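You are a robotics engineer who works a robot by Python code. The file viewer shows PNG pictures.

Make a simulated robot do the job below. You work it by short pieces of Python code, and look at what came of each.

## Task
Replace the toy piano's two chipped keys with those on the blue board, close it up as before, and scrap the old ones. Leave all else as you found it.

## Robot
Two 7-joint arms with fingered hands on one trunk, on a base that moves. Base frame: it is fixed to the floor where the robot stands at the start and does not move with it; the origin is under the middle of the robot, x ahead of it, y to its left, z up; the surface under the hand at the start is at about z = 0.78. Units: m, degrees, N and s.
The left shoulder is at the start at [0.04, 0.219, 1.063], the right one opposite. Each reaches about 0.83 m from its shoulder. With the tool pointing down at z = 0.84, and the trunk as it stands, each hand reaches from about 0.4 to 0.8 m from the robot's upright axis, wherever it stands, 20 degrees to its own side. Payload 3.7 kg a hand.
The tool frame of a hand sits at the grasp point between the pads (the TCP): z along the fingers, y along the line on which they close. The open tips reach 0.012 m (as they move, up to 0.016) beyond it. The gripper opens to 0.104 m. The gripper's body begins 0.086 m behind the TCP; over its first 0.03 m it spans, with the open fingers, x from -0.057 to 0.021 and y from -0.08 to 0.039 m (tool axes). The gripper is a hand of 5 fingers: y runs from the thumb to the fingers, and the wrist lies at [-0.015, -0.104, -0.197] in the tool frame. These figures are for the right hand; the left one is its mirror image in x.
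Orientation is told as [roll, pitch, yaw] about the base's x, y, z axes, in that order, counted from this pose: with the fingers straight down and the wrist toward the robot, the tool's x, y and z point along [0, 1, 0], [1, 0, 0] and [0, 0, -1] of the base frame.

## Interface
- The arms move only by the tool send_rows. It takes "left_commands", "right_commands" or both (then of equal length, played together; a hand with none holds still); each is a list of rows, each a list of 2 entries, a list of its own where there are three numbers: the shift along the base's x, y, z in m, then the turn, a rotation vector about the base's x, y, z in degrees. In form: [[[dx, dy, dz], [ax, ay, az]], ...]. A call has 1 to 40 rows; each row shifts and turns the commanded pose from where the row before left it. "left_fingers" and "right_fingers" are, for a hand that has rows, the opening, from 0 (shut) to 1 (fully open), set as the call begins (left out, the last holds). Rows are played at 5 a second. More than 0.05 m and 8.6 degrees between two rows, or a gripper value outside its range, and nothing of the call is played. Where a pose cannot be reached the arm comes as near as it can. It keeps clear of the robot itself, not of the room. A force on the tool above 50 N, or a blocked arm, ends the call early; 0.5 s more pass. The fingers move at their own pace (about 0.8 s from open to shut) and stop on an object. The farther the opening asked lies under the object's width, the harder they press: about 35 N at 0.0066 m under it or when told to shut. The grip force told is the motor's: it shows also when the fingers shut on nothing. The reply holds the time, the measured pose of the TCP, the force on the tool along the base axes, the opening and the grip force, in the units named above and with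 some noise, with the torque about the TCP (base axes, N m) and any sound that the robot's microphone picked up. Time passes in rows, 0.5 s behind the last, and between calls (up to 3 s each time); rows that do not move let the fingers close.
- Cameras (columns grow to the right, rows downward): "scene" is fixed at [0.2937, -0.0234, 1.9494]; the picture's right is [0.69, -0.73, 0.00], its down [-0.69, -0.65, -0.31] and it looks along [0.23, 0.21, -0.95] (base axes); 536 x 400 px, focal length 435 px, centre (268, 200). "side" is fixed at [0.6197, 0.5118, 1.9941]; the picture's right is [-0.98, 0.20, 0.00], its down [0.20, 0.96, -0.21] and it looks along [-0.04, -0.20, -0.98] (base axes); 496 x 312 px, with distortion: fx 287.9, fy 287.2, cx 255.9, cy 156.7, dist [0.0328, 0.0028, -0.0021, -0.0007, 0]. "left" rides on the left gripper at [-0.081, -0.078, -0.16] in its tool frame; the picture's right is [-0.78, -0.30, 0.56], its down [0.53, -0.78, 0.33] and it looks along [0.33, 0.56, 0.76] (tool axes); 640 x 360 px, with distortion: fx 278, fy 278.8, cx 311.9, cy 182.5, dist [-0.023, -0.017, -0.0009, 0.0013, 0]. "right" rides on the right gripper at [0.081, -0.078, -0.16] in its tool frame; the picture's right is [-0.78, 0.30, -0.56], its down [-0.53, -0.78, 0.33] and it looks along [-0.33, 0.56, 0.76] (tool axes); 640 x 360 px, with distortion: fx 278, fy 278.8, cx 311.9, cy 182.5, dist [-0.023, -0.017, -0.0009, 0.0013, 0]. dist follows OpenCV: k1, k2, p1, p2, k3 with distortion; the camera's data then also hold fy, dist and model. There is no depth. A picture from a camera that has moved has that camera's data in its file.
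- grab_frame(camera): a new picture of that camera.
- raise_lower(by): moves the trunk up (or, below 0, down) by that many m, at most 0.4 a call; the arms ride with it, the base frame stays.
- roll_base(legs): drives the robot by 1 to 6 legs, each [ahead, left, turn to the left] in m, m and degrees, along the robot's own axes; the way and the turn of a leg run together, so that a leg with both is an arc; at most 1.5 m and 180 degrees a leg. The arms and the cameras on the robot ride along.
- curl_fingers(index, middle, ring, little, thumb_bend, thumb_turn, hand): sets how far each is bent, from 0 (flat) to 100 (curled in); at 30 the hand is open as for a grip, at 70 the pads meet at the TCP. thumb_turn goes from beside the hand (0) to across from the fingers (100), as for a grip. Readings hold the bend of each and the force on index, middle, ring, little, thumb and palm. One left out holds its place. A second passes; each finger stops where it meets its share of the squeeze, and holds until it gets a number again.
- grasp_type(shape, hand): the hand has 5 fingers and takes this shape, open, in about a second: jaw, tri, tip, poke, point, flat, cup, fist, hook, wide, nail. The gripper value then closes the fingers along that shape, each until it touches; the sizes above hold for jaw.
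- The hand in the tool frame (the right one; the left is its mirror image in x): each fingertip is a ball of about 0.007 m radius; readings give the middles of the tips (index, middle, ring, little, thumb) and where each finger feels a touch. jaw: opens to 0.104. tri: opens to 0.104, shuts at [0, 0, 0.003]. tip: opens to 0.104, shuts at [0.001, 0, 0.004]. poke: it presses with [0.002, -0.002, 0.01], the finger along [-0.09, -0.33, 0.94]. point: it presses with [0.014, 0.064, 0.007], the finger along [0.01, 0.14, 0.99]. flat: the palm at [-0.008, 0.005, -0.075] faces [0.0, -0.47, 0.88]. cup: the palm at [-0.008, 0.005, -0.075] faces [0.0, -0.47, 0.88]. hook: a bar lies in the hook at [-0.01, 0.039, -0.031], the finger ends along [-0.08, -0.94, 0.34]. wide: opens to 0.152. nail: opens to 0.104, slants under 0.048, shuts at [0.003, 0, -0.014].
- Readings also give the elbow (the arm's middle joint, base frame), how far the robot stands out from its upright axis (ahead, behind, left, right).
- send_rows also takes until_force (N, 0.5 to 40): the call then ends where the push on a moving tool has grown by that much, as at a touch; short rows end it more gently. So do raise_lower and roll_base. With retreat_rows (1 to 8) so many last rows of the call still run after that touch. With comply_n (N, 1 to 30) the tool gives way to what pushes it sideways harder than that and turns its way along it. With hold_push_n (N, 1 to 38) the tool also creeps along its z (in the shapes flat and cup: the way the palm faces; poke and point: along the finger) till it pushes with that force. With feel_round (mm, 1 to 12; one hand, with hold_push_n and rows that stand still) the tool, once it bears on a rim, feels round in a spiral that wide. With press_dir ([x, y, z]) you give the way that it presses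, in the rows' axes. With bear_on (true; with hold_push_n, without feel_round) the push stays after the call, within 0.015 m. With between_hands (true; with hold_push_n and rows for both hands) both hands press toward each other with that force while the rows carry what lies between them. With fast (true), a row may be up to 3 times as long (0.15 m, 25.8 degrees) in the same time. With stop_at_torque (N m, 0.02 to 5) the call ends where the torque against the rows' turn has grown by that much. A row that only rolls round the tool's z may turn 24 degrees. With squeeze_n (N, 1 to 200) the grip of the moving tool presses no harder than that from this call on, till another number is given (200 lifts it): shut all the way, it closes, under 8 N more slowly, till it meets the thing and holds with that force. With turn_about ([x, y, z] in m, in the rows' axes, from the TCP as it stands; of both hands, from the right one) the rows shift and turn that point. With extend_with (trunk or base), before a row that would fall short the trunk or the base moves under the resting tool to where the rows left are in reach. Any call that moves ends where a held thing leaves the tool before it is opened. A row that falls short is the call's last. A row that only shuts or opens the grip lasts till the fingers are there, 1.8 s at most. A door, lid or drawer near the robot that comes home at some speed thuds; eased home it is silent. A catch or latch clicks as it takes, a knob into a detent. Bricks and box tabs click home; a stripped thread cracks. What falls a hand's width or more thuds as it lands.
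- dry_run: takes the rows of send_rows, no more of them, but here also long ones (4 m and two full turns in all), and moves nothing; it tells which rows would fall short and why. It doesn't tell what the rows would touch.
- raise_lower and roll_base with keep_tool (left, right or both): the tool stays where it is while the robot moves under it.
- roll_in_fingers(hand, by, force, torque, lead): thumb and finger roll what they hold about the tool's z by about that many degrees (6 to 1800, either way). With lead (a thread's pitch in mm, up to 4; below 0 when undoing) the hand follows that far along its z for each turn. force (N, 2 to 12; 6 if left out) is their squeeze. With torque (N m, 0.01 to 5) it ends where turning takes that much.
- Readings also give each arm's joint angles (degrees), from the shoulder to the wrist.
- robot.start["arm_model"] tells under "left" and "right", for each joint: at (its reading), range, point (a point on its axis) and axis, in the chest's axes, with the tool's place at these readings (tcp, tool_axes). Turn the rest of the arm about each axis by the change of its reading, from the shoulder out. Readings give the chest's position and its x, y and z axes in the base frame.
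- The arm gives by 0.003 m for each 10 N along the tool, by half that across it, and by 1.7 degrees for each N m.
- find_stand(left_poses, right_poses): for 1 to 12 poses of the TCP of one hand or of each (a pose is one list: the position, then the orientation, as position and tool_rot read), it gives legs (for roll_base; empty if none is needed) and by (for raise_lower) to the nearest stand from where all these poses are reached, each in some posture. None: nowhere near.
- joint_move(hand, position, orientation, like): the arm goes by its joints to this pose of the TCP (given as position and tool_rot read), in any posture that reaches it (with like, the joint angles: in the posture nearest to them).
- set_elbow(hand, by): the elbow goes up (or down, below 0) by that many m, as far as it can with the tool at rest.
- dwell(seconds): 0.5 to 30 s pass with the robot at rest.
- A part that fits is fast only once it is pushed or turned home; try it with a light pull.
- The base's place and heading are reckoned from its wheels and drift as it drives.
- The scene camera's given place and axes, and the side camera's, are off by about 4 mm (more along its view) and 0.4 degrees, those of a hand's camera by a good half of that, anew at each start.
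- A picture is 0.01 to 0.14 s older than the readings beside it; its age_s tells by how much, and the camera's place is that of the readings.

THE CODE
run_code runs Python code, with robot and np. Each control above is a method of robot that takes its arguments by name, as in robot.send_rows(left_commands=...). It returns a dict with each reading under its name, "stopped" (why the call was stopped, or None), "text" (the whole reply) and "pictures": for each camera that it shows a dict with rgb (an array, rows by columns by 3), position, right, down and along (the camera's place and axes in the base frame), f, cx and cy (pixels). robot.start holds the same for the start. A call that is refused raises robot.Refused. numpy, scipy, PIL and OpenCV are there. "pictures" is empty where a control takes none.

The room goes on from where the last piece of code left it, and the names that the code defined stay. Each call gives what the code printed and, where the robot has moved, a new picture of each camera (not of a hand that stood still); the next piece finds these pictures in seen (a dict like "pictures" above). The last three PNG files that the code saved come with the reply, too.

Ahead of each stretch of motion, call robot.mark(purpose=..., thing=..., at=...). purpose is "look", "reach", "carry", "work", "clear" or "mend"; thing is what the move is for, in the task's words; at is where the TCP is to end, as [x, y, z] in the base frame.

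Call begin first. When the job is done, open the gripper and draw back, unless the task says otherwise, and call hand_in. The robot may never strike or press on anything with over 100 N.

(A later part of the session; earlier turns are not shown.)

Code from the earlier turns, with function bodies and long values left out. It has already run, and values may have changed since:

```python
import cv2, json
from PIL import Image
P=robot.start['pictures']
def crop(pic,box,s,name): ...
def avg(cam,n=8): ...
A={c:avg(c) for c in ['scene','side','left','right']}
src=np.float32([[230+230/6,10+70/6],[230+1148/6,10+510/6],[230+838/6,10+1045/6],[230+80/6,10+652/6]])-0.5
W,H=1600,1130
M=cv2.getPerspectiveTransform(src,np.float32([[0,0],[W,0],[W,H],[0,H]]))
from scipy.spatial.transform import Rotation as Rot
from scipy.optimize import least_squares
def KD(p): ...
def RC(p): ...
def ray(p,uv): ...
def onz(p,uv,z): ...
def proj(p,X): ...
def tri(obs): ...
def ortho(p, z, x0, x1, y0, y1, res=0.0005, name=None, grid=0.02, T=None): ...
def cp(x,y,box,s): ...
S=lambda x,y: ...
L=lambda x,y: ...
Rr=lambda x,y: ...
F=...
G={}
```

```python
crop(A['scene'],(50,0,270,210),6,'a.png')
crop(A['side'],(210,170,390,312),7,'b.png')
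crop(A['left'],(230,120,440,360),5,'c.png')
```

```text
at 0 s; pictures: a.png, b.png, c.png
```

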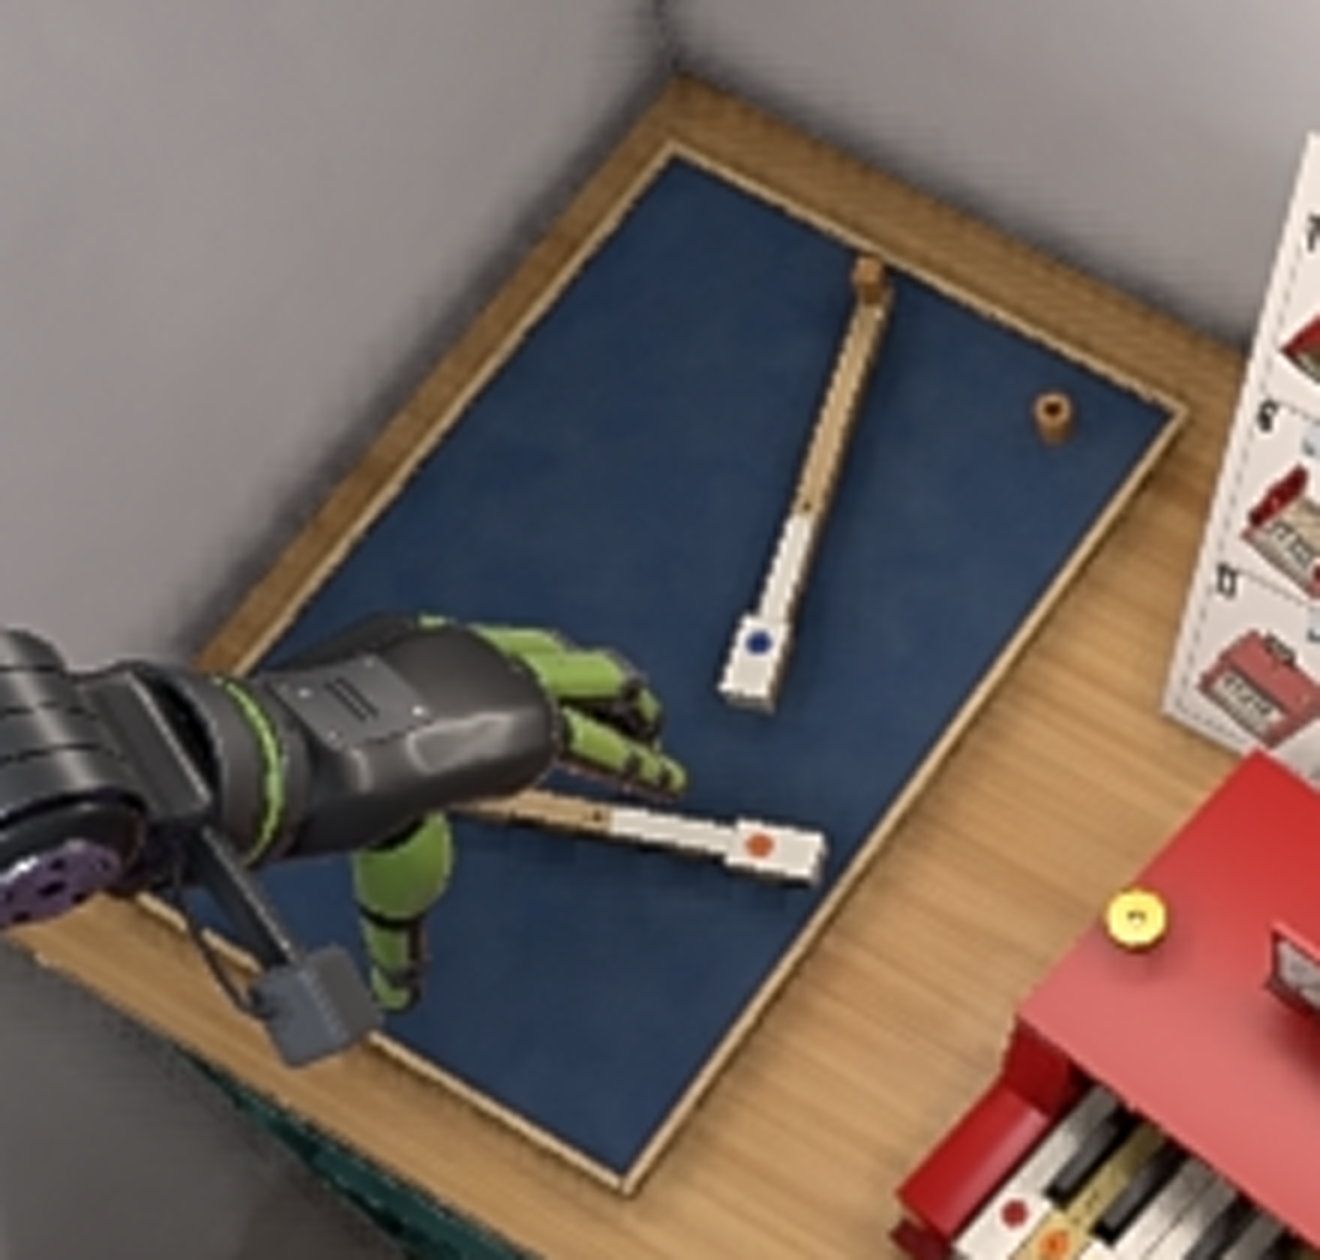

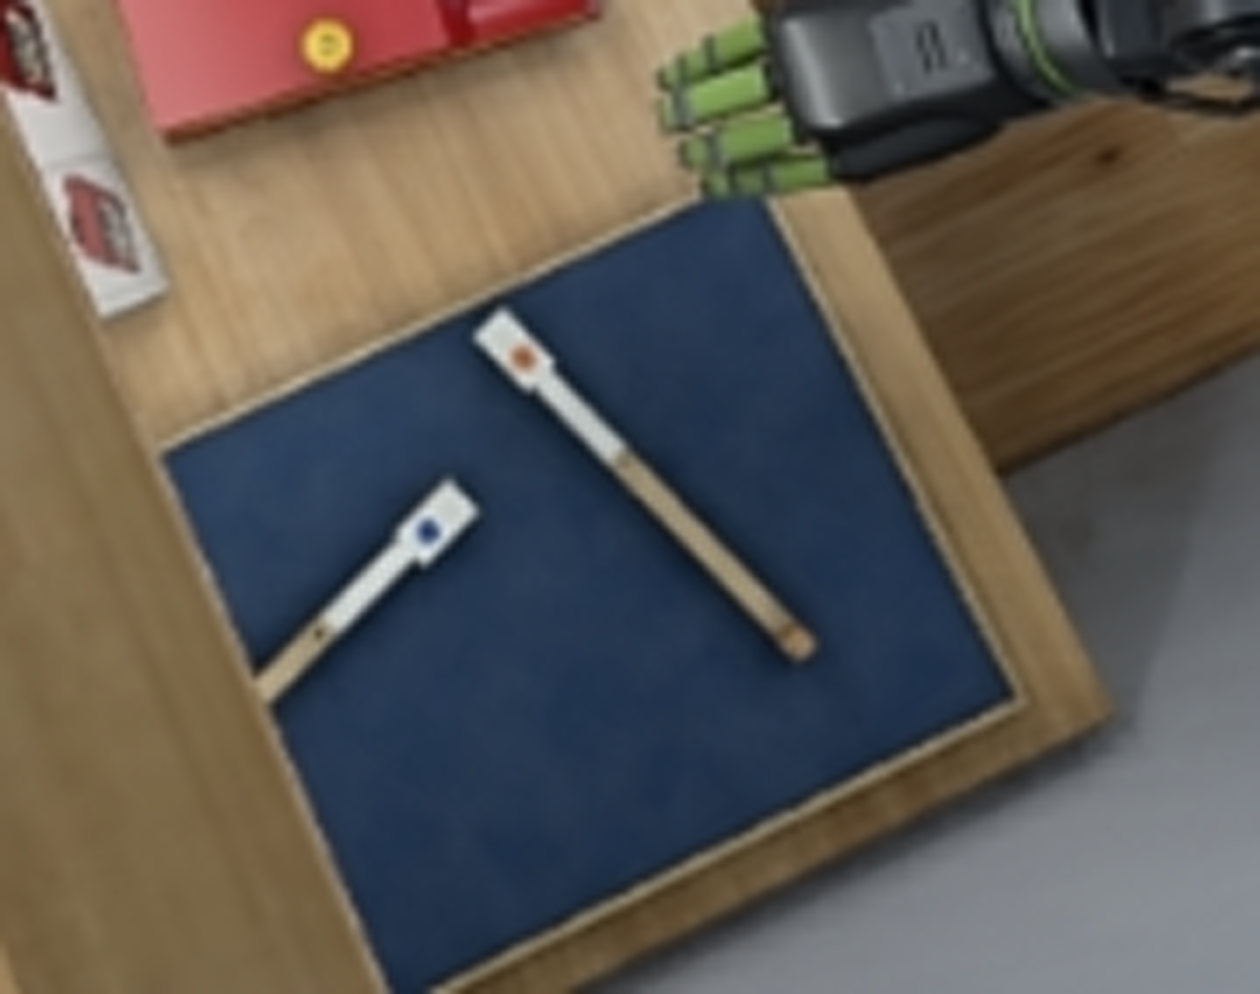

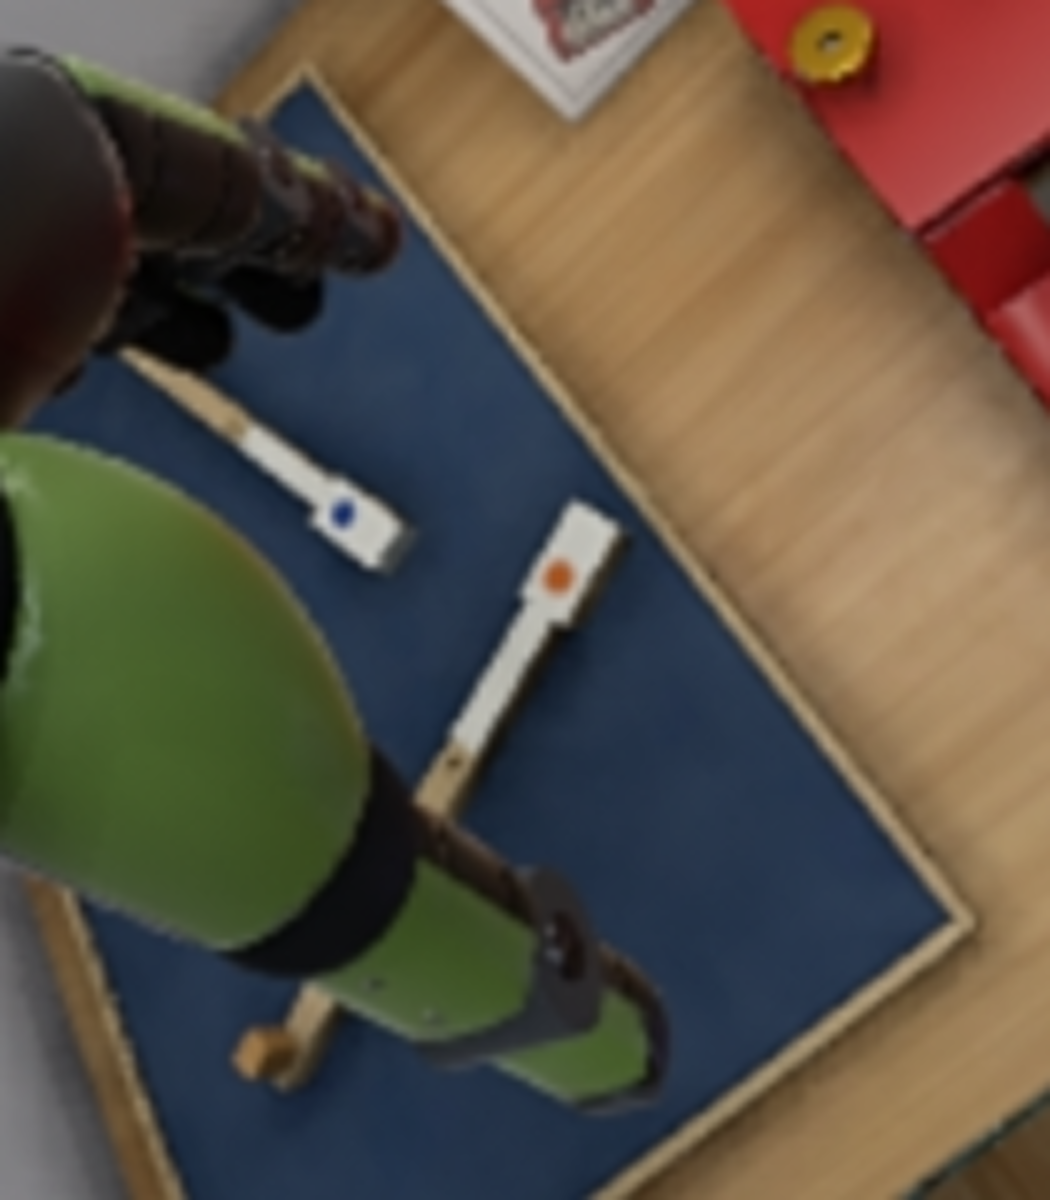

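```python
crop(A['scene'],(0,0,536,400),3,'a.png')
crop(A['side'],(0,0,496,312),3,'b.png')
```

```text
at 0 s; pictures: a.png, b.png
```

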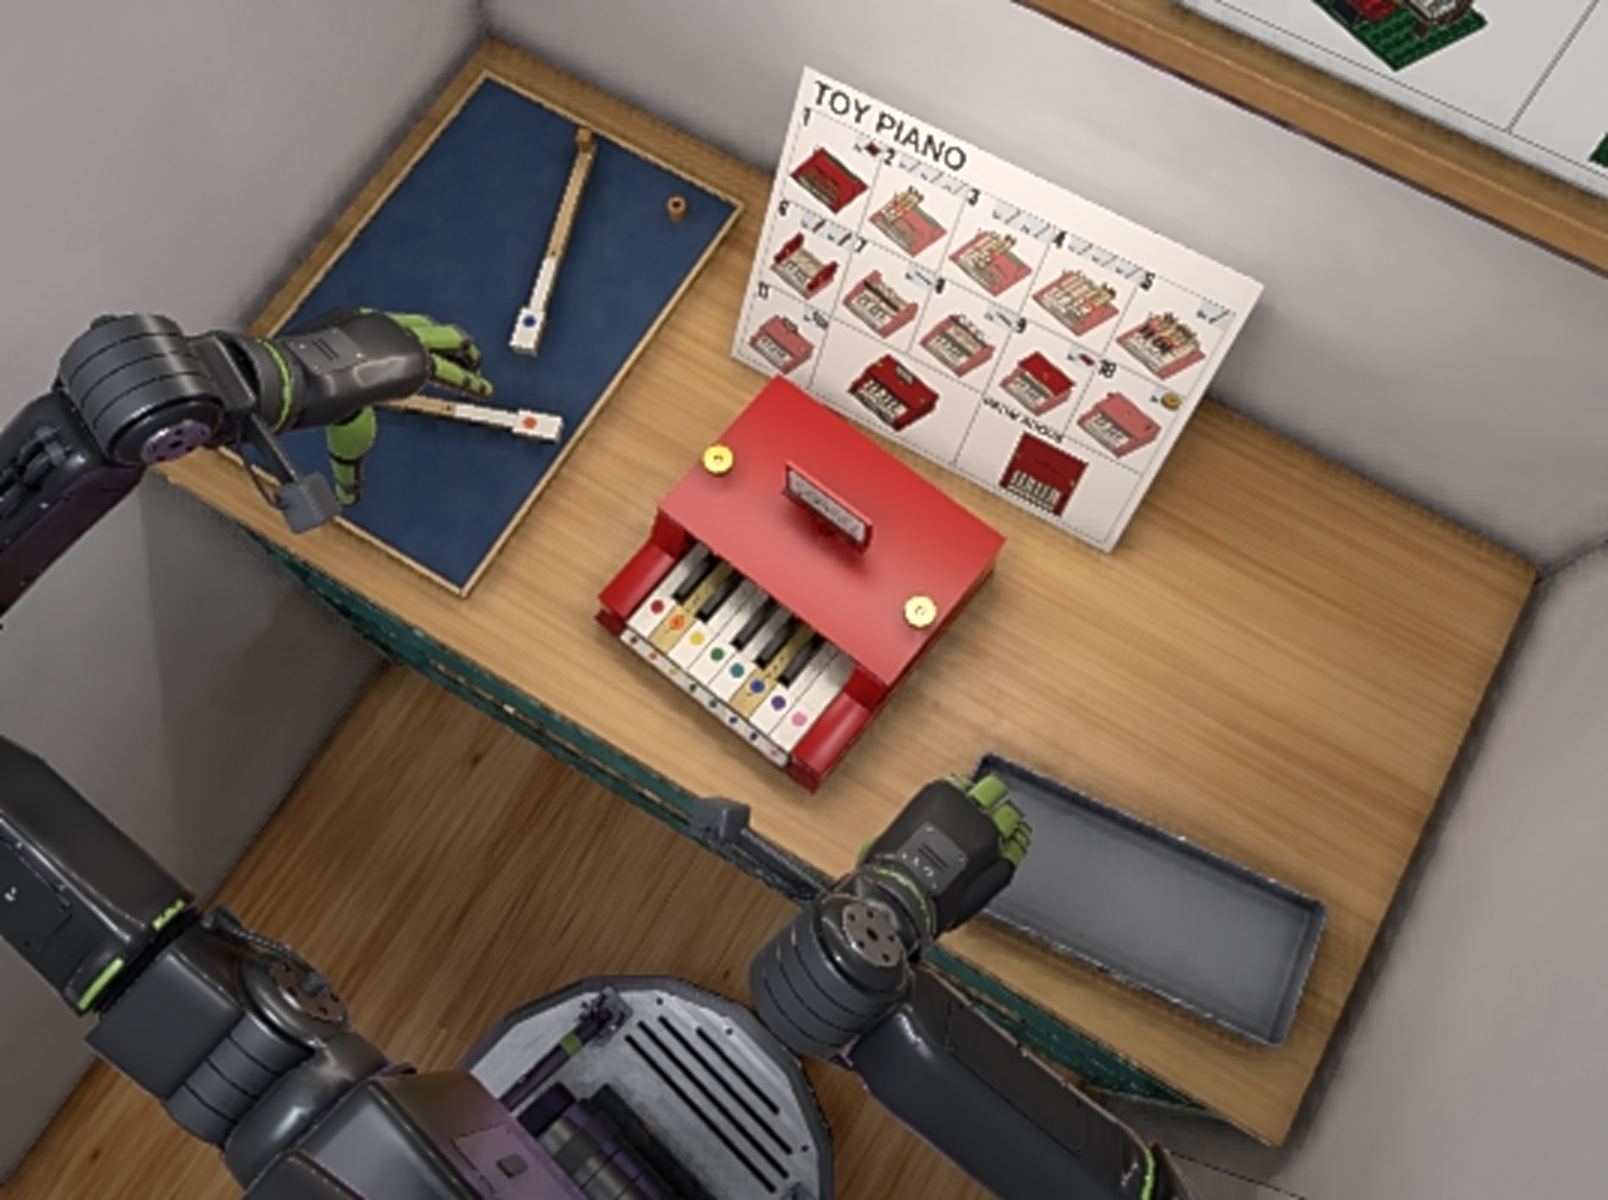

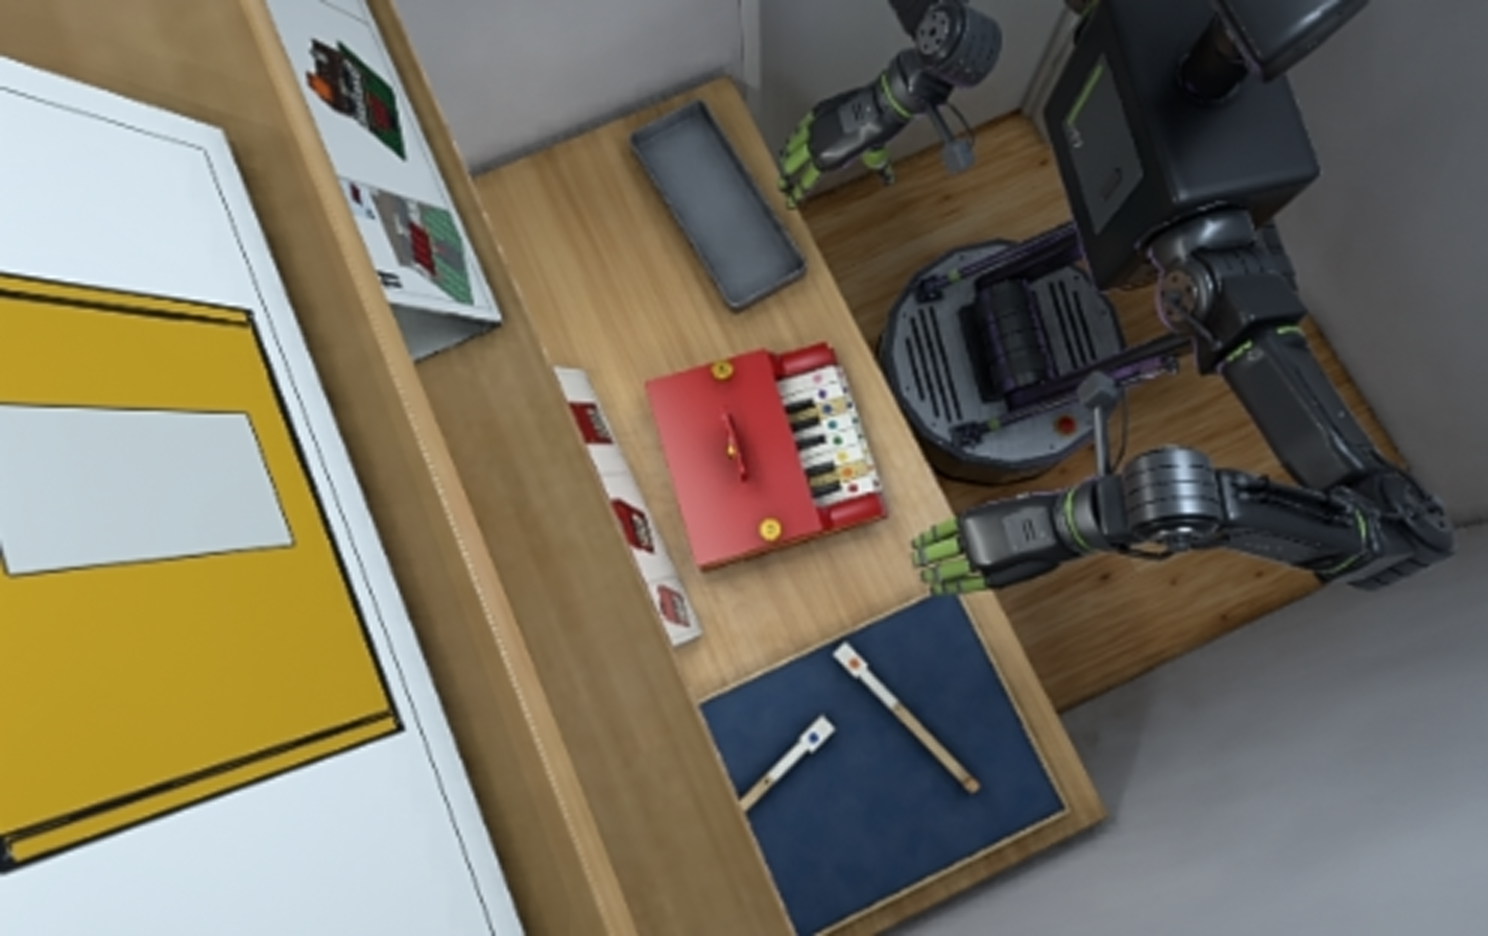

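```python
S3=lambda x,y:(A['scene'],cp(x,y,(0,0),3)); D3=lambda x,y:(A['side'],cp(x,y,(0,0),3))
S2=lambda x,y:(A['scene'],cp(x,y,(50,0),6)); D2=lambda x,y:(A['side'],cp(x,y,(210,170),7)); L2=lambda x,y:(A['left'],cp(x,y,(230,120),5))
F2={'nb_dot':[S2(759,642),D2(429,531),L2(343,513)],'no_dot':[S2(760,845),D2(524,357),L2(558,577)],
'nb_hole':[S2(806,507),D2(320,633)],'no_hole':[S2(598,817),D2(622,462),L2(455,762)],'no_ham':[D2(797,643),L2(255,1052)],
'boardFR':[S2(626,1192),L2(973,922)],'boardBR':[S2(1187,411),L2(308,62)],'sheetBL':[S2(1163,713),L2(573,125),D2(168,293)],
'tabFR':[S3(1280,1147),D3(727,73)],'nutL':[S(356,258),L(226,513),D2(327,45)],'nutR':[S(760,562),L(745,106),Rr(809,364),D3(722,370)],
'boxcorner':[S3(1172,0),D3(501,323)],'trayFR':[S3(1283,1047),D3(703,99)],'trayBR':[S3(1329,906),D3(628,137)],'trayBL':[S3(986,751),D3(733,311)]}
for k,o in F2.items():
    X,e=tri(o);G[k]=X;print(k,X,e.round(1))
print('holder',[onz(*S2(1053,409),z) for z in (0.80,0.81)],onz(*S2(1056,430),0.785))
print('nb_ham',onz(*S2(868,270),0.82))
print('table corners',onz(*S3(490,35),0.78),onz(*S3(1538,572),0.78),onz(*D3(1105,820),0.78),onz(*D3(727,73),0.78))
print('floor/wall left',onz(*D3(1062,712),0),onz(*D3(1320,587),0),onz(*S3(385,665),0),onz(*S3(0,1190),0))
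print('floor/wall back',onz(*D3(1310,320),0),onz(*D3(1405,460),0),onz(*D3(1022,110),0),onz(*D3(810,200),0))
for z in (1.2,1.25,1.3,1.35,1.4):
    print(z,'shelf',onz(*S3(1030,0),z),onz(*S3(1608,265),z),onz(*D3(470,175),z),onz(*D3(700,705),z))
print('base edge',[onz(*S3(*p),0.25) for p in [(600,975),(760,1020),(832,1150),(470,1060)]])
```

```text
nb_dot [0.5864 0.6302 0.8081] [-0.3  0.9 -0.6  0.1 -0.5 -0.1]
no_dot [0.5114 0.5482 0.8087] [-0.2  0.9 -0.3  0.1 -0.4 -0.2]
nb_hole [0.6563 0.6703 0.8103] [-0.3  0.1 -0.3 -0.1]
no_hole [0.4686 0.6171 0.8058] [-0.   0.9  0.   0.3 -0.4 -0.3]
no_ham [0.4005 0.7266 0.8233] [-0.3 -0.1 -0.1  0.2]
boardFR [0.3496 0.4657 0.8067] [-0.4  0.6 -0.2 -0.3]
boardBR [0.8374 0.5782 0.792 ] [ 0.2  0.3 -0.3  0.1]
sheetBL [0.7062 0.4693 0.7831] [-0.2  0.2 -0.1 -0.  -0.3 -0.1]
tabFR [ 0.4965 -0.3744  0.7839] [ 0.6 -0.2  1.1  0.5]
nutL [0.5862 0.359  0.8914] [ 0.1  0.9 -0.6 -0.1  0.  -0.1]
nutR [0.6048 0.1345 0.8886] [ 0.5  1.2  0.1  0.6  0.3 -0.9  0.  -0.1]
boxcorner [0.7987 0.2054 1.3744] [-11.5   4.4 -15.1  -7.6]
trayFR [ 0.5512 -0.3186  0.8184] [-0.4  0.1 -0.6 -0.3]
trayBR [ 0.6713 -0.2801  0.8137] [-0.  0. -0. -0.]
trayBL [0.5728 0.0204 0.8066] [-0.3  0.1 -0.5 -0.2]
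holder [array([0.7875, 0.6262, 0.8   ]), array([0.7832, 0.6206, 0.81  ])] [0.786  0.6245 0.785 ]
nb_ham [0.7724 0.7437 0.82  ]
table corners [0.8086 0.9404 0.78  ] [ 1.071  -0.2469  0.78  ] [0.2307 0.8117 0.78  ] [ 0.5006 -0.3807  0.78  ]
floor/wall left [0.0086 0.7696 0.    ] [-0.6345  0.6203  0.    ] [0.2338 0.8148 0.    ] [-0.6187  0.632   0.    ]
floor/wall back [-0.8223  0.0028  0.    ] [-0.9205  0.3785  0.    ] [-0.2943 -0.6934  0.    ] [ 0.2897 -0.5619  0.    ]
1.2 shelf [0.9084 0.3378 1.2   ] [ 1.0053 -0.0798  1.2   ] [ 0.8166 -0.0104  1.2   ] [0.6886 0.5437 1.2   ]
1.25 shelf [0.8674 0.3137 1.25  ] [ 0.9578 -0.0761  1.25  ] [0.8042 0.0224 1.25  ] [0.6842 0.5417 1.25  ]
1.3 shelf [0.8264 0.2896 1.3   ] [ 0.9104 -0.0723  1.3   ] [0.7918 0.0553 1.3   ] [0.6799 0.5397 1.3   ]
1.35 shelf [0.7854 0.2655 1.35  ] [ 0.8629 -0.0685  1.35  ] [0.7794 0.0882 1.35  ] [0.6756 0.5377 1.35  ]
1.4 shelf [0.7444 0.2414 1.4   ] [ 0.8154 -0.0648  1.4   ] [0.767  0.1211 1.4   ] [0.6712 0.5357 1.4   ]
base edge [array([0.1621, 0.2058, 0.25  ]), array([0.2613, 0.0228, 0.25  ]), array([ 0.2137, -0.1439,  0.25  ]), array([-0.0174,  0.2493,  0.25  ])]
at 0 s; pictures: none, as the robot has not moved
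```

```python
AM=robot.start['arm_model']
R0=np.array([[0,1,0],[1,0,0],[0,0,-1.]]).T
def Rtool(rpy): return Rot.from_euler('xyz',rpy,degrees=True).as_matrix()@R0
def rpy_of(R): return Rot.from_matrix(R@R0.T).as_euler('xyz',degrees=True)
def rodr(a,t):
    K=np.array([[0,-a[2],a[1]],[a[2],0,-a[0]],[-a[1],a[0],0]]);return np.eye(3)+np.sin(t)*K+(1-np.cos(t))*K@K
MOD={}
for h in AM:
    m=AM[h];ax=np.array(m['axis']);ax/=np.linalg.norm(ax,axis=1)[:,None]
    U,_,Vt=np.linalg.svd(np.array(m['tool_axes']).T)
    MOD[h]=dict(at=np.array(m['at']),rng=np.array(m['range']),pt=np.array(m['point']),ax=ax,tcp=np.array(m['tcp']),R=U@Vt)
def fk(h,q,jac=False):
    m=MOD[h];R=np.eye(3);t=np.zeros(3);pts=[];axs=[]
    for i in range(7):
        pts.append(R@m['pt'][i]+t);axs.append(R@m['ax'][i])
        Ri=rodr(m['ax'][i],np.radians(q[i]-m['at'][i]));ti=m['pt'][i]-Ri@m['pt'][i]
        t=R@ti+t;R=R@Ri
    p=R@m['tcp']+t
    if jac:
        J=np.array([np.r_[np.cross(axs[i],p-pts[i]),axs[i]] for i in range(7)]).T
        return p,R@m['R'],np.array(pts),J
    return p,R@m['R'],np.array(pts)
def ik(h,p,R,q0,it=60,margin=3):
    m=MOD[h];q=np.array(q0,float);lo=m['rng'][:,0]+margin;hi=m['rng'][:,1]-margin
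    q=np.clip(q,lo,hi)
    for k in range(it):
        pp,RR,pts,J=fk(h,q,True)
        e=np.r_[p-pp,0.2*Rot.from_matrix(R@RR.T).as_rotvec()]
        if np.linalg.norm(e)<2e-4: return q,True
        Jw=J*np.array([1,1,1,.2,.2,.2])[:,None]
        act=np.ones(7)
        for _ in range(2):
            Ja=Jw*act
            dq=np.degrees(Ja.T@np.linalg.solve(Ja@Ja.T+1e-4*np.eye(6),e))
            act=act*~(((q<=lo)&(dq<0))|((q>=hi)&(dq>0)))
        s=min(1,15/max(1e-9,np.abs(dq).max()));q=np.clip(q+s*dq,lo,hi)
    return q,False
NW=np.array([-0.2147,0.9767,0]);WL=0.746;WR=-0.483
def sols(h,base,pos,rpy,n=14,seed=0):
    # base=(x,y,heading,chest z)
    Rb=rodr([0,0,1.],np.radians(base[2]));c=np.array([base[0],base[1],base[3]])
    p=Rb.T@(np.array(pos)-c);R=Rb.T@Rtool(rpy);rs=np.random.RandomState(seed);out=[]
    rng=MOD[h]['rng']
    for i in range(n):
        q,ok=ik(h,p,R,rng[:,0]+(rng[:,1]-rng[:,0])*(0.15+0.7*rs.rand(7)))
        if ok:
            pts=fk(h,q)[2]@Rb.T+c
            wall=min(WL-(pts[3:]@NW).max(),(pts[3:]@NW).min()-WR)
            out.append((q,pts[3],wall))
    return out
tasks=[('left','stand',[0.611,0.2476,0.94],[0,0,4.7]),('left','holder',[0.785,0.622,0.86],[0,0,20]),('left','nutL',[0.586,0.359,0.888],[0,0,-20]),
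('right','nutR',[0.605,0.1345,0.888],[0,0,30]),('right','lidplace',[0.75,-0.11,0.80],[0,0,0]),('right','tray',[0.58,-0.1,0.83],[0,0,0]),('right','trayham',[0.6,-0.25,0.83],[0,0,-73]),
('left','bluemid',[0.67,0.68,0.80],[0,0,-60]),('left','blueham',[0.772,0.744,0.82],[0,0,30]),('left','orangemid',[0.46,0.63,0.80],[0,0,32]),('left','orangeham',[0.40,0.727,0.82],[0,0,122]),
('left','insmid',[0.56,0.21,0.83],[0,0,-85]),('left','insham',[0.68,0.22,0.845],[0,0,4.7]),('right','outham',[0.68,0.31,0.845],[0,0,4.7]),('right','outhead',[0.45,0.295,0.83],[0,0,95]),('left','presshead',[0.45,0.2,0.83],[0,0,-30])]
import time
for base in [(0.10,0.15,10,1.1),(0.15,0.17,12,1.1),(0.15,0.17,12,1.2)]:
    print(base);t=time.time()
    for h,n,pos,rpy in tasks:
        s=sols(h,base,pos,rpy)
        if s:
            ok=[x for x in s if x[1][2]>0.9]
            b=max(ok or s,key=lambda x:x[2]);print('  ',h,n,len(s),b[0].round(0),b[1].round(2),round(b[2],2))
        else: print('  ',h,n,'NONE')
```

```text
(0.1, 0.15, 10, 1.1)
   left stand 9 [  44.  -20.  -17.  100.  -15. -111.   11.] [0.34 0.3  0.9 ] 0.53
   left holder NONE
   left nutL 10 [ 127.   30. -144.  107. -102.   22. -126.] [0.31 0.56 1.26] 0.27
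   right nutR 7 [ 48.  26. -39. 113.  38. -96.  31.] [ 0.42 -0.15  0.92] 0.25
   right lidplace 10 [ 49. -10.  44.  83. 160.  81. 147.] [0.41 0.02 0.9 ] 0.22
   right tray 10 [ -44.  118.   17.  126. -138.   46.  -87.] [ 0.34 -0.31  1.2 ] 0.1
   right trayham 12 [ 119.   -8.  140.  107.   20.    7. -128.] [0.45 0.02 1.24] 0.18
   left bluemid NONE
   left blueham NONE
   left orangemid 12 [ 118.   -3.  142.  116.  -39.  -40. -123.] [0.39 0.42 1.23] 0.24
   left orangeham 14 [ 54. -13.  61.  96. -81. -82.  41.] [0.37 0.36 0.93] 0.19
   left insmid 7 [ 55.  16. -51.  86.  77. -83. -41.] [0.35 0.49 0.93] 0.35
   left insham 8 [ 114.   -5. -141.   78.  -96.   36.  -92.] [0.4  0.38 1.22] 0.46
   right outham 9 [ 49. -20. -26.  66. -14. -89.  36.] [0.39 0.1  0.92] 0.49
   right outhead 4 [ 122.   -2. -142.  107. -155.   -5.  -90.] [0.45 0.01 1.25] 0.4
   left presshead 7 [  48.   25.  -65.  130. -146.   90. -137.] [0.3  0.53 0.91] 0.3
(0.15, 0.17, 12, 1.1)
   left stand 3 [  71.   13.  -63.  109.   40. -106.   67.] [0.42 0.51 1.01] 0.34
   left holder 11 [103.  -3. 144.  45.  58.  33. 152.] [0.45 0.45 1.16] 0.3
   left nutL 5 [ 130.   28. -144.  118. -117.   24. -107.] [0.34 0.57 1.27] 0.26
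   right nutR 5 [  43.   34.  -38.  127.   40. -100.   38.] [ 0.46 -0.16  0.92] 0.23
   right lidplace 11 [ 51. -17.  59.  97. -25. -85. -49.] [0.46 0.09 0.92] 0.22
   right tray 10 [  -2.   96.  -19.  137. -140.   57. -103.] [ 0.32 -0.34  1.13] 0.08
   right trayham 12 [121.  -4. 138. 118. -38.  -5. -74.] [0.51 0.03 1.25] 0.18
   left bluemid NONE
   left blueham NONE
   left orangemid 10 [   3.   82.  -22.  126. -142.   64. -109.] [0.1  0.7  1.05] 0.08
   left orangeham 13 [ 51. -19.  61. 108. -79. -82.  35.] [0.4  0.36 0.92] 0.19
   left insmid 7 [ 50.  14. -51.  97.  72. -85. -34.] [0.37 0.5  0.91] 0.33
   left insham 8 [ 53.  -0. -53.  88.  15. -95.  48.] [0.4  0.43 0.92] 0.41
   right outham 8 [ 110.   -0. -128.   85. -107.   57.  -77.] [0.53 0.04 1.2 ] 0.41
   right outhead 6 [ 122.    4. -138.  120. -152.    7.  -95.] [0.51 0.01 1.25] 0.38
   left presshead 7 [  73.   24.  -93.  136. -143.   81. -108.] [0.4  0.56 1.01] 0.29
(0.15, 0.17, 12, 1.2)
   left stand 8 [  23.  -20.  -26.  108.  -20. -101.   12.] [0.3  0.3  0.94] 0.51
   left holder 11 [ 59.   9.   0.  34.   4. -56.   0.] [0.41 0.5  1.06] 0.3
   left nutL 9 [ 17. -19.   3. 113.   1. -99. -34.] [0.27 0.31 0.92] 0.45
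   right nutR 8 [ 11. -20.   3. 123.  -6. -98. -27.] [0.29 0.08 0.91] 0.44
   right lidplace 10 [ 80. -17. 115.  88. -37. -52. -88.] [0.52 0.1  1.14] 0.22
   right tray 10 [  93.  -20.  134.  127.  -24.  -70. -122.] [0.51 0.12 1.2 ] 0.26
   right trayham 12 [ 106.    1.  144.  110.    8.  -11. -112.] [0.54 0.01 1.27] 0.18
   left bluemid NONE
   left blueham NONE
   left orangemid 10 [  85.  -19.  129.  116.  -22.  -62. -108.] [0.46 0.36 1.16] 0.24
   left orangeham 12 [ 43. -20.  66.  99. -73. -73.  45.] [0.37 0.35 0.98] 0.19
   left insmid 7 [  21.  -20.   -9.   89.   23. -107.  -74.] [0.29 0.31 0.93] 0.51
   left insham 8 [ 26. -20. -25.  82. -19. -79.  20.] [0.31 0.31 0.94] 0.51
   right outham 8 [ 28. -20. -23.  79. -26. -81.  32.] [0.36 0.11 0.95] 0.51
   right outhead 9 [   1.  -20.  -20.  112.   15. -102.  -59.] [0.23 0.08 0.9 ] 0.51
   left presshead 8 [-18. -20. -27. 127.  -9. -84. -29.] [0.1  0.26 0.91] 0.51
at 0 s; pictures: none, as the robot has not moved
```

```python
for i in range(4):
    r=robot.grab_frame(camera='left');p=r['pictures']['left'];print(p['position'],p['along'],p['right'])
print(r.keys())
for z in (0.75,0.8,0.9): print('chest low corners',z,onz(*D3(1045,110),z),onz(*D3(1103,290),z))
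for z in (1.1,1.15,1.2): print('chest top corners',z,onz(*D3(1165,185),z),onz(*D3(1318,160),z),onz(*S3(365,1090),z))
print(robot.find_stand(left_poses=[[0.611,0.2476,0.94,0,0,4.7],[0.785,0.622,0.86,0,0,20],[0.586,0.359,0.888,0,0,0]],right_poses=[[0.605,0.1345,0.888,0,0,0],[0.75,-0.11,0.80,0,0,0],[0.68,0.31,0.845,0,0,4.7]]))
for base in [(0.15,0.14,4.7,1.063),(0.15,0.14,4.7,1.16)]:
    print(base)
    for h,n,pos,rpy in tasks+[('left','bluetilt',[0.67,0.68,0.80],rpy_of(Rtool([0,0,-60])@rodr([0,1.,0],np.radians(25))))]:
        s=sols(h,base,pos,rpy,n=24)
        ok=[x for x in s if x[1][2]>0.88 and x[2]>0.1]
        if ok:
            rng=MOD[h]['rng'];mg=lambda q:min((q-rng[:,0]).min(),(rng[:,1]-q).min())
            b=max(ok,key=lambda x:mg(x[0]));print('  ',h,n,len(s),b[0].round(0),b[1].round(2),round(b[2],2),round(mg(b[0])))
        else: print('  ',h,n,'NONE',len(s))
```

```text
[0.3112 0.3616 1.2753] [ 0.5552  0.3334 -0.762 ] [-0.2959 -0.777  -0.5556]
[0.3112 0.3616 1.2753] [ 0.5552  0.3334 -0.762 ] [-0.2959 -0.777  -0.5556]
[0.3112 0.3616 1.2753] [ 0.5552  0.3334 -0.762 ] [-0.2959 -0.777  -0.5556]
[0.3112 0.3616 1.2753] [ 0.5552  0.3334 -0.762 ] [-0.2959 -0.777  -0.5556]
dict_keys(['stopped', 'text', 'taken', 'pictures'])
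chest low corners 0.75 [ 0.0138 -0.2323  0.75  ] [0.0077 0.0821 0.75  ]
chest low corners 0.8 [ 0.0382 -0.2024  0.8   ] [0.0323 0.0993 0.8   ]
chest low corners 0.9 [ 0.0869 -0.1426  0.9   ] [0.0815 0.1339 0.9   ]
chest top corners 1.1 [0.078  0.0963 1.1   ] [-0.0956  0.1039  1.1   ] [0.0826 0.1466 1.1   ]
chest top corners 1.15 [0.1083 0.1195 1.15  ] [-0.0556  0.1267  1.15  ] [0.095  0.1366 1.15  ]
chest top corners 1.2 [0.1386 0.1428 1.2   ] [-0.0156  0.1495  1.2   ] [0.1074 0.1266 1.2   ]
{'stopped': None, 'text': 'legs: None\nby: None', 'legs': None, 'by': None, 'pictures': {}}
(0.15, 0.14, 4.7, 1.063)
   left stand 6 [ 117.   31. -106.  116. -108.   75.  -92.] [0.41 0.53 1.19] 0.32 28
   left holder 19 [ 68.  38. -37.  53.  41. -72.  16.] [0.4  0.56 0.98] 0.28 43
   left nutL 11 [ 52.  50. -38. 123.  60. -88.  30.] [0.33 0.61 0.94] 0.22 21
   right nutR 6 [  99.   35.  -95.  118. -117.   68. -115.] [ 0.49 -0.22  1.1 ] 0.16 26
   right lidplace 22 [ 46.  44. -37.  94.  39. -78.  34.] [ 0.41 -0.27  0.91] 0.13 37
   right tray 14 [-33. 144.   4. 135.  34. -34. 121.] [ 0.38 -0.25  1.27] 0.16 3
   right trayham 20 [ 128.  -17.  144.  116.   24.    7. -133.] [0.45 0.02 1.24] 0.18 3
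   left bluemid NONE 0
   left blueham NONE 0
   left orangemid 20 [ -6. 123. -35. 128.  32. -32. 108.] [0.18 0.63 1.22] 0.17 16
   left orangeham 24 [ 118.    1.  126.  109.   25.   21. -118.] [0.45 0.4  1.2 ] 0.19 21
   left insmid 8 [ 57.  32. -54. 106.  84. -80. -27.] [0.4  0.53 0.92] 0.31 35
   left insham 11 [  91.   24.  -95.   99. -126.   77.  -99.] [0.46 0.49 1.07] 0.36 38
   right outham 11 [  87.   -6.  -90.   71. -129.   82. -100.] [ 0.52 -0.    1.05] 0.37 17
   right outhead 8 [ 130.   -9. -135.  111. -153.   -5.  -85.] [0.45 0.   1.25] 0.39 11
   left presshead NONE 0
   left bluetilt 18 [ 46.  60. -30.  62.  95. -67. -89.] [0.28 0.64 0.96] 0.15 48
(0.15, 0.14, 4.7, 1.16)
   left stand 10 [  88.   33.  -92.  117. -130.   85.  -93.] [0.43 0.54 1.15] 0.31 27
   left holder 19 [ 60.  36. -38.  48.  41. -60.  16.] [0.39 0.55 1.04] 0.28 46
   left nutL 16 [ 37.  50. -41. 121.  48. -75.  28.] [0.29 0.61 1.  ] 0.22 23
   right nutR 11 [  84.   35.  -98.  117. -134.   65. -112.] [ 0.49 -0.22  1.13] 0.16 27
   right lidplace 19 [ 39.  42. -40.  87.  33. -65.  35.] [ 0.39 -0.26  0.98] 0.14 50
   right tray 16 [  3.  39. -10. 128.  22. -86.  34.] [ 0.25 -0.27  0.91] 0.17 16
   right trayham 20 [ 29. -18.  39. 111. -53. -85.  25.] [0.36 0.02 0.9 ] 0.18 5
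   left bluemid NONE 0
   left blueham NONE 0
   left orangemid 19 [ 17.  96. -57. 120.  24. -43.  93.] [0.15 0.68 1.18] 0.12 24
   left orangeham 23 [  73.   86. -100.  104. -122.   93.  -38.] [0.18 0.68 1.15] 0.12 22
   left insmid 10 [ 47.  31. -57. 101.  77. -71. -36.] [0.37 0.53 0.98] 0.31 43
   left insham 12 [  92.   19. -114.   95. -132.   63.  -86.] [0.47 0.47 1.16] 0.38 32
   right outham 11 [  75.   -7.  -92.   67. -140.   76.  -99.] [0.5  0.   1.08] 0.38 16
   right outhead 11 [ 33.   2. -57. 105.  46. -84. -19.] [ 0.39 -0.06  0.9 ] 0.34 25
   left presshead 10 [ 19.  29. -54. 138.  15. -90.  33.] [0.26 0.51 0.89] 0.31 6
   left bluetilt 16 [ 62.  62. -81.  52. -46.  46.  71.] [0.3  0.64 1.09] 0.15 50
at 0 s; pictures: scene, side
```

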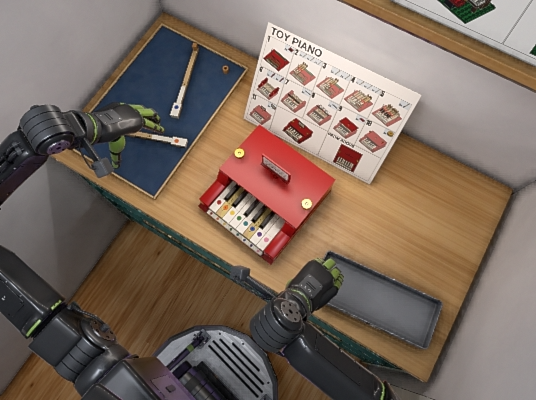

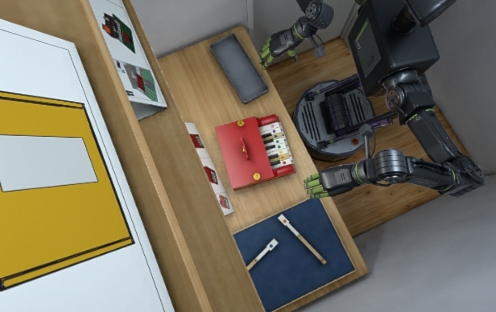

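```python
def rel(base,pos,rpy):
    Rb=rodr([0,0,1.],np.radians(base[2]));p=Rb.T@(np.array(pos)-np.array([base[0],base[1],0]))
    return [float(x) for x in np.r_[p,rpy_of(Rb.T@Rtool(rpy))]]
for base in [(0.15,0.14,4.7),(0.11,0.15,4.7)]:
    print(base)
    for h,n,pos,rpy in tasks:
        t=time.time()
        r=robot.find_stand(**{h+'_poses':[rel(base,pos,rpy)]})
        print('  ',h,n,r['legs'],r['by'],round(time.time()-t,1))
```

```text
(0.15, 0.14, 4.7)
   left stand [] 0.0 0.4
   left holder [[0.075, 0.075, 0.0]] 0.0 0.7
   left nutL [] 0.0 0.4
   right nutR [] 0.0 0.5
   right lidplace [] 0.0 0.4
   right tray [] 0.0 0.3
   right trayham [] 0.0 0.4
   left bluemid [[0.075, 0.15, 0.0]] 0.0 0.9
   left blueham [[0.075, 0.15, 0.0]] 0.0 0.6
   left orangemid [] 0.0 0.3
   left orangeham [] 0.0 0.4
   left insmid [] 0.0 0.3
   left insham [] 0.0 0.4
   right outham [[0.075, 0.0, 0.0]] 0.0 0.4
   right outhead [] 0.0 0.4
   left presshead [] -0.1 0.3
(0.11, 0.15, 4.7)
   left stand [] 0.0 0.4
   left holder [[0.15, -0.075, 0.0]] 0.0 0.9
   left nutL [] 0.0 0.4
   right nutR [] 0.0 0.4
   right lidplace [] 0.0 0.4
   right tray [] 0.0 0.4
   right trayham [] 0.0 0.3
   left bluemid [[0.075, 0.225, 0.0]] 0.0 0.7
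   left blueham [[0.075, 0.15, 0.0], [0.0, 0.0, -15.0]] 0.0 0.6
   left orangemid [] 0.0 0.3
   left orangeham [] 0.0 0.3
   left insmid [] 0.0 0.3
   left insham [] 0.1 0.3
   right outham [[0.075, 0.0, 0.0]] 0.0 0.3
   right outhead [] 0.0 0.3
   left presshead [] 0.0 0.3
at 0 s; pictures: scene, side
```

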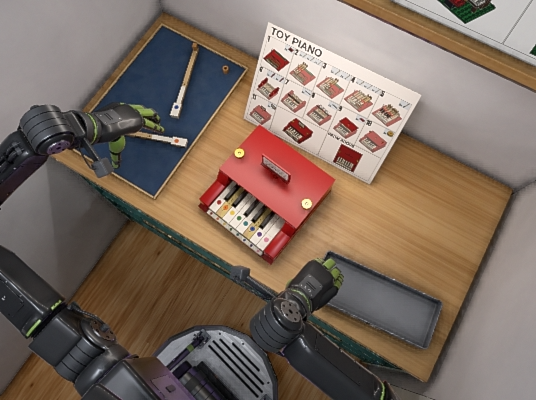

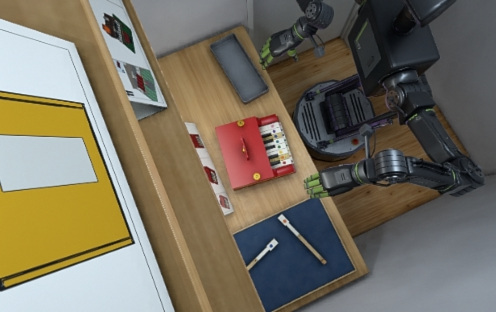

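```python
ST=dict(robot.start)
def pose(h,st=None):
    st=st or ST; return np.array(st[h+'_position']),Rtool(st[h+'_tool_rot'])
def longrows(p,R,wps):
    rows=[]
    for pos,rp in wps:
        R2=Rtool(rp) if np.ndim(rp)==1 else rp
        rows.append([[float(x) for x in np.array(pos)-p],[float(x) for x in Rot.from_matrix(R2@R.T).as_rotvec(degrees=True)]]);p=np.array(pos,float);R=R2
    return rows
def dryrel(base,h,wps):
    w=[rel(base,*x) for x in wps];p,R=pose(h)
    r=robot.dry_run(**{h+'_commands':longrows(p,R,[(x[:3],x[3:]) for x in w])});return r['text']
for base in [(0.15,0.14,4.7),(0.17,0.15,4.7)]:
    print(base)
    print(dryrel(base,'left',[([0.611,0.2476,1.0],[0,0,4.7]),([0.611,0.2476,0.94],[0,0,4.7]),([0.611,0.2476,1.0],[0,0,4.7]),([0.785,0.622,0.93],[0,0,20]),([0.785,0.622,0.86],[0,0,20]),([0.785,0.622,0.93],[0,0,20]),([0.586,0.359,0.95],[0,0,-10]),([0.586,0.359,0.888],[0,0,-10])]))
    print(dryrel(base,'right',[([0.605,0.1345,0.95],[0,0,10]),([0.605,0.1345,0.888],[0,0,10]),([0.605,0.1345,0.95],[0,0,10]),([0.612,0.2476,0.95],[0,0,5]),([0.612,0.2476,0.88],[0,0,5]),([0.612,0.2476,0.95],[0,0,5]),([0.76,-0.11,0.92],[0,0,10]),([0.76,-0.11,0.80],[0,0,10]),([0.76,-0.11,0.92],[0,0,10]),([0.68,0.31,0.92],[0,0,5]),([0.68,0.31,0.845],[0,0,5])]))
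```

```text
(0.15, 0.14, 4.7)
left hand would fall short: row 1, 2, 3 (row 1: joint 1, 2 at its end (1 is at the shoulder); short by 0.01 m and 0.0 degrees; another posture of the arm reaches the last pose; with extend_with the robot looks for a place from which the rows are in reach)
left fingertips at the last pose, as now bent (base frame): [[0.506, 0.161, 0.887], [0.512, 0.177, 0.886], [0.517, 0.193, 0.89], [0.518, 0.209, 0.909], [0.395, 0.197, 0.887]]
every row is in reach
right fingertips at the last pose, as now bent (base frame): [[0.6, 0.13, 0.843], [0.601, 0.113, 0.842], [0.601, 0.096, 0.846], [0.599, 0.081, 0.865], [0.483, 0.123, 0.844]]
(0.17, 0.15, 4.7)
left hand would fall short: row 1, 2, 3 (row 1: joint 1, 2 at its end (1 is at the shoulder); short by 0.013 m and 0.0 degrees; another posture of the arm reaches the last pose; with extend_with the robot looks for a place from which the rows are in reach)
left fingertips at the last pose, as now bent (base frame): [[0.486, 0.153, 0.887], [0.491, 0.169, 0.886], [0.496, 0.185, 0.89], [0.497, 0.2, 0.909], [0.374, 0.188, 0.887]]
every row is in reach
right fingertips at the last pose, as now bent (base frame): [[0.579, 0.121, 0.843], [0.58, 0.104, 0.842], [0.58, 0.087, 0.846], [0.578, 0.072, 0.865], [0.462, 0.115, 0.844]]
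at 0 s; pictures: scene, side
```

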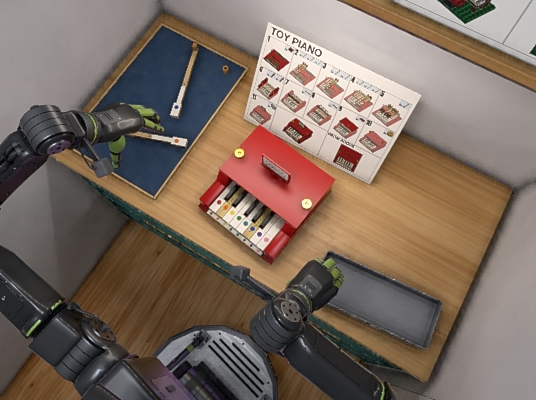

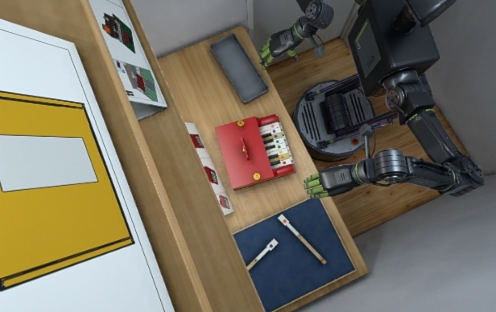

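```python
LOG=[]
def upd(r,show=True):
    for k,v in r.items():
        if k not in('pictures','text'): ST[k]=v
    LOG.append(r['text'])
    if show: brief(r)
    return r
def brief(r):
    print('t',r.get('clock'),'stopped:',r.get('stopped'))
    for h in('left','right'):
        if h+'_position' in r:
            print(' ',h,r[h+'_position'],r[h+'_tool_rot'],'F',r[h+'_contact_force'],'T',r[h+'_torque'],'gap',r[h+'_finger_gap'],'gf',r[h+'_gripper_force'],'ff',r[h+'_finger forces'],'\n     q',r[h+'_joint angles'],'el',r[h+'_elbow'])
    known=set(robot.start.keys())
    for l in r['text'].split('\n'):
        if l.split(':')[0] not in known and not l.startswith('at '): print('  >',l)
BASE=(0.16,0.145,4.7)
w=rel(BASE,[0.60,0.44,1.02],[0,0,0])
q,ok=ik('left',np.array(w[:3])-np.array([0,0,1.062]),Rtool(w[3:]),[75,45,-70,110,60,-95,60]);print(w,q,ok,fk('left',q)[2][3])
robot.mark(purpose='reach',thing='left thumb nut of the piano lid',at=w[:3])
r=upd(robot.joint_move(hand='left',position=w[:3],orientation=w[3:],like=[float(x) for x in q]))
print(r['stands out'])
```

```text
[0.46269231024579816, 0.2579550853141028, 1.02, 0.0, 0.0, -4.7] [ 87.7132  60.4819 -55.4459 115.1067  75.1377 -94.7569  44.4127] True [0.21   0.4851 0.0062]
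t 3.1 stopped: None
  left [0.4629, 0.26, 1.0192] [-0.3, 0.1, -4.6] F [0.8, 0.4, 0.5] T [-0.01, 0.01, 0.0] gap 0.1037 gf 0.2 ff [0.0, 0.0, 0.0, 0.0, 0.0, 0.1] 
     q [86.4, 60.4, -54.6, 115.9, 74.6, -94.9, 45.0] el [0.2119, 0.4872, 1.0661]
  right [0.4255, -0.0003, 1.0518] [-0.1, 0.1, 0.0] F [-0.4, 0.8, 0.6] T [0.06, -0.03, -0.03] gap 0.1036 gf 0.1 ff [0.0, 0.1, 0.1, 0.0, 0.1, 0.0] 
     q [107.0, 17.9, -72.4, 108.4, -105.2, 106.1, -94.6] el [0.3315, -0.2993, 1.1626]
[0.541, 0.396, 0.564, 0.36]
at 3 s; pictures: scene, left, side
```

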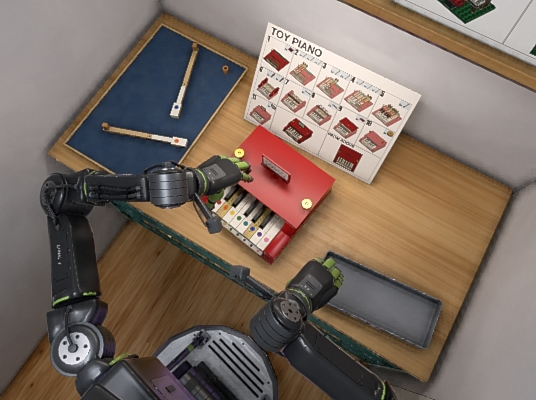

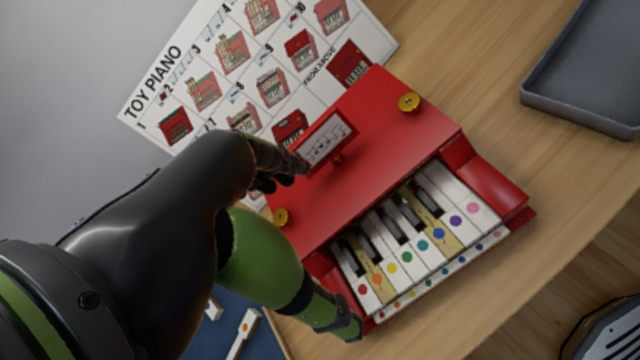

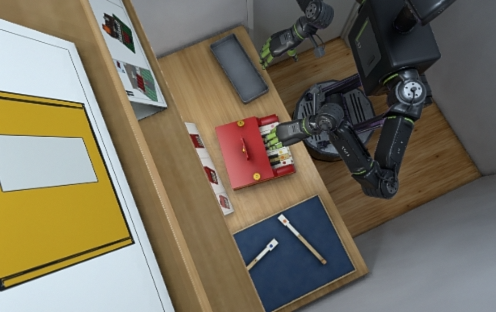

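```python
PIC={}
def snap(name,cams=('scene','side','left','right'),n=4):
    PIC[name]={c:avg(c,n) for c in cams}
    PIC[name]['st']=dict(ST)
    return PIC[name]
PIC['s0']=dict(A);PIC['s0']['st']=dict(robot.start)
snap('s1')
a=robot.grab_frame(camera='left')['pictures']['left'];b=robot.grab_frame(camera='left')['pictures']['left']
print('frame noise',np.abs(a['rgb'].astype(int)-b['rgb']).mean())
robot.mark(purpose='reach',thing='toy piano (stand before it)',at=[0.584,0.18,1.05])
r=upd(robot.roll_base(legs=[[0.1658,0.1383,4.7]]))
print(r['robot x, y, heading'],r['chest position'],r['stands out'])
snap('s2');
```

```text
frame noise 10.772259837962963
t 9.0 stopped: stopped in leg 1: the robot was blocked (the scanner: something stands in the base's way); the commanded pose is now the measured one
  left [0.5704, 0.3996, 1.0186] [0.1, 0.0, -0.7] F [-0.4, -1.2, 0.1] T [0.02, 0.01, 0.0] gap 0.1037 gf 0.1 ff [0.0, 0.0, 0.0, 0.1, 0.0, 0.0] 
     q [86.4, 60.4, -54.6, 116.1, 74.2, -95.0, 45.0] el [0.304, 0.6106, 1.068]
  right [0.5513, 0.1366, 1.0513] [-0.1, 0.0, 3.8] F [0.6, -0.2, -0.7] T [0.03, 0.01, 0.0] gap 0.1037 gf 0.1 ff [0.0, 0.0, 0.1, 0.1, 0.0, 0.1] 
     q [106.9, 17.9, -72.4, 108.4, -105.2, 106.1, -94.6] el [0.4765, -0.1653, 1.1615]
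  > stops so far: 1
  > stopped in leg 1: the robot was blocked (the scanner: something stands in the base's way); the commanded pose is now the measured one
[0.1217, 0.1073, 3.7] [0.1257, 0.1121, 1.0668] [0.541, 0.396, 0.564, 0.361]
at 9 s; pictures: scene, right, left, side
```

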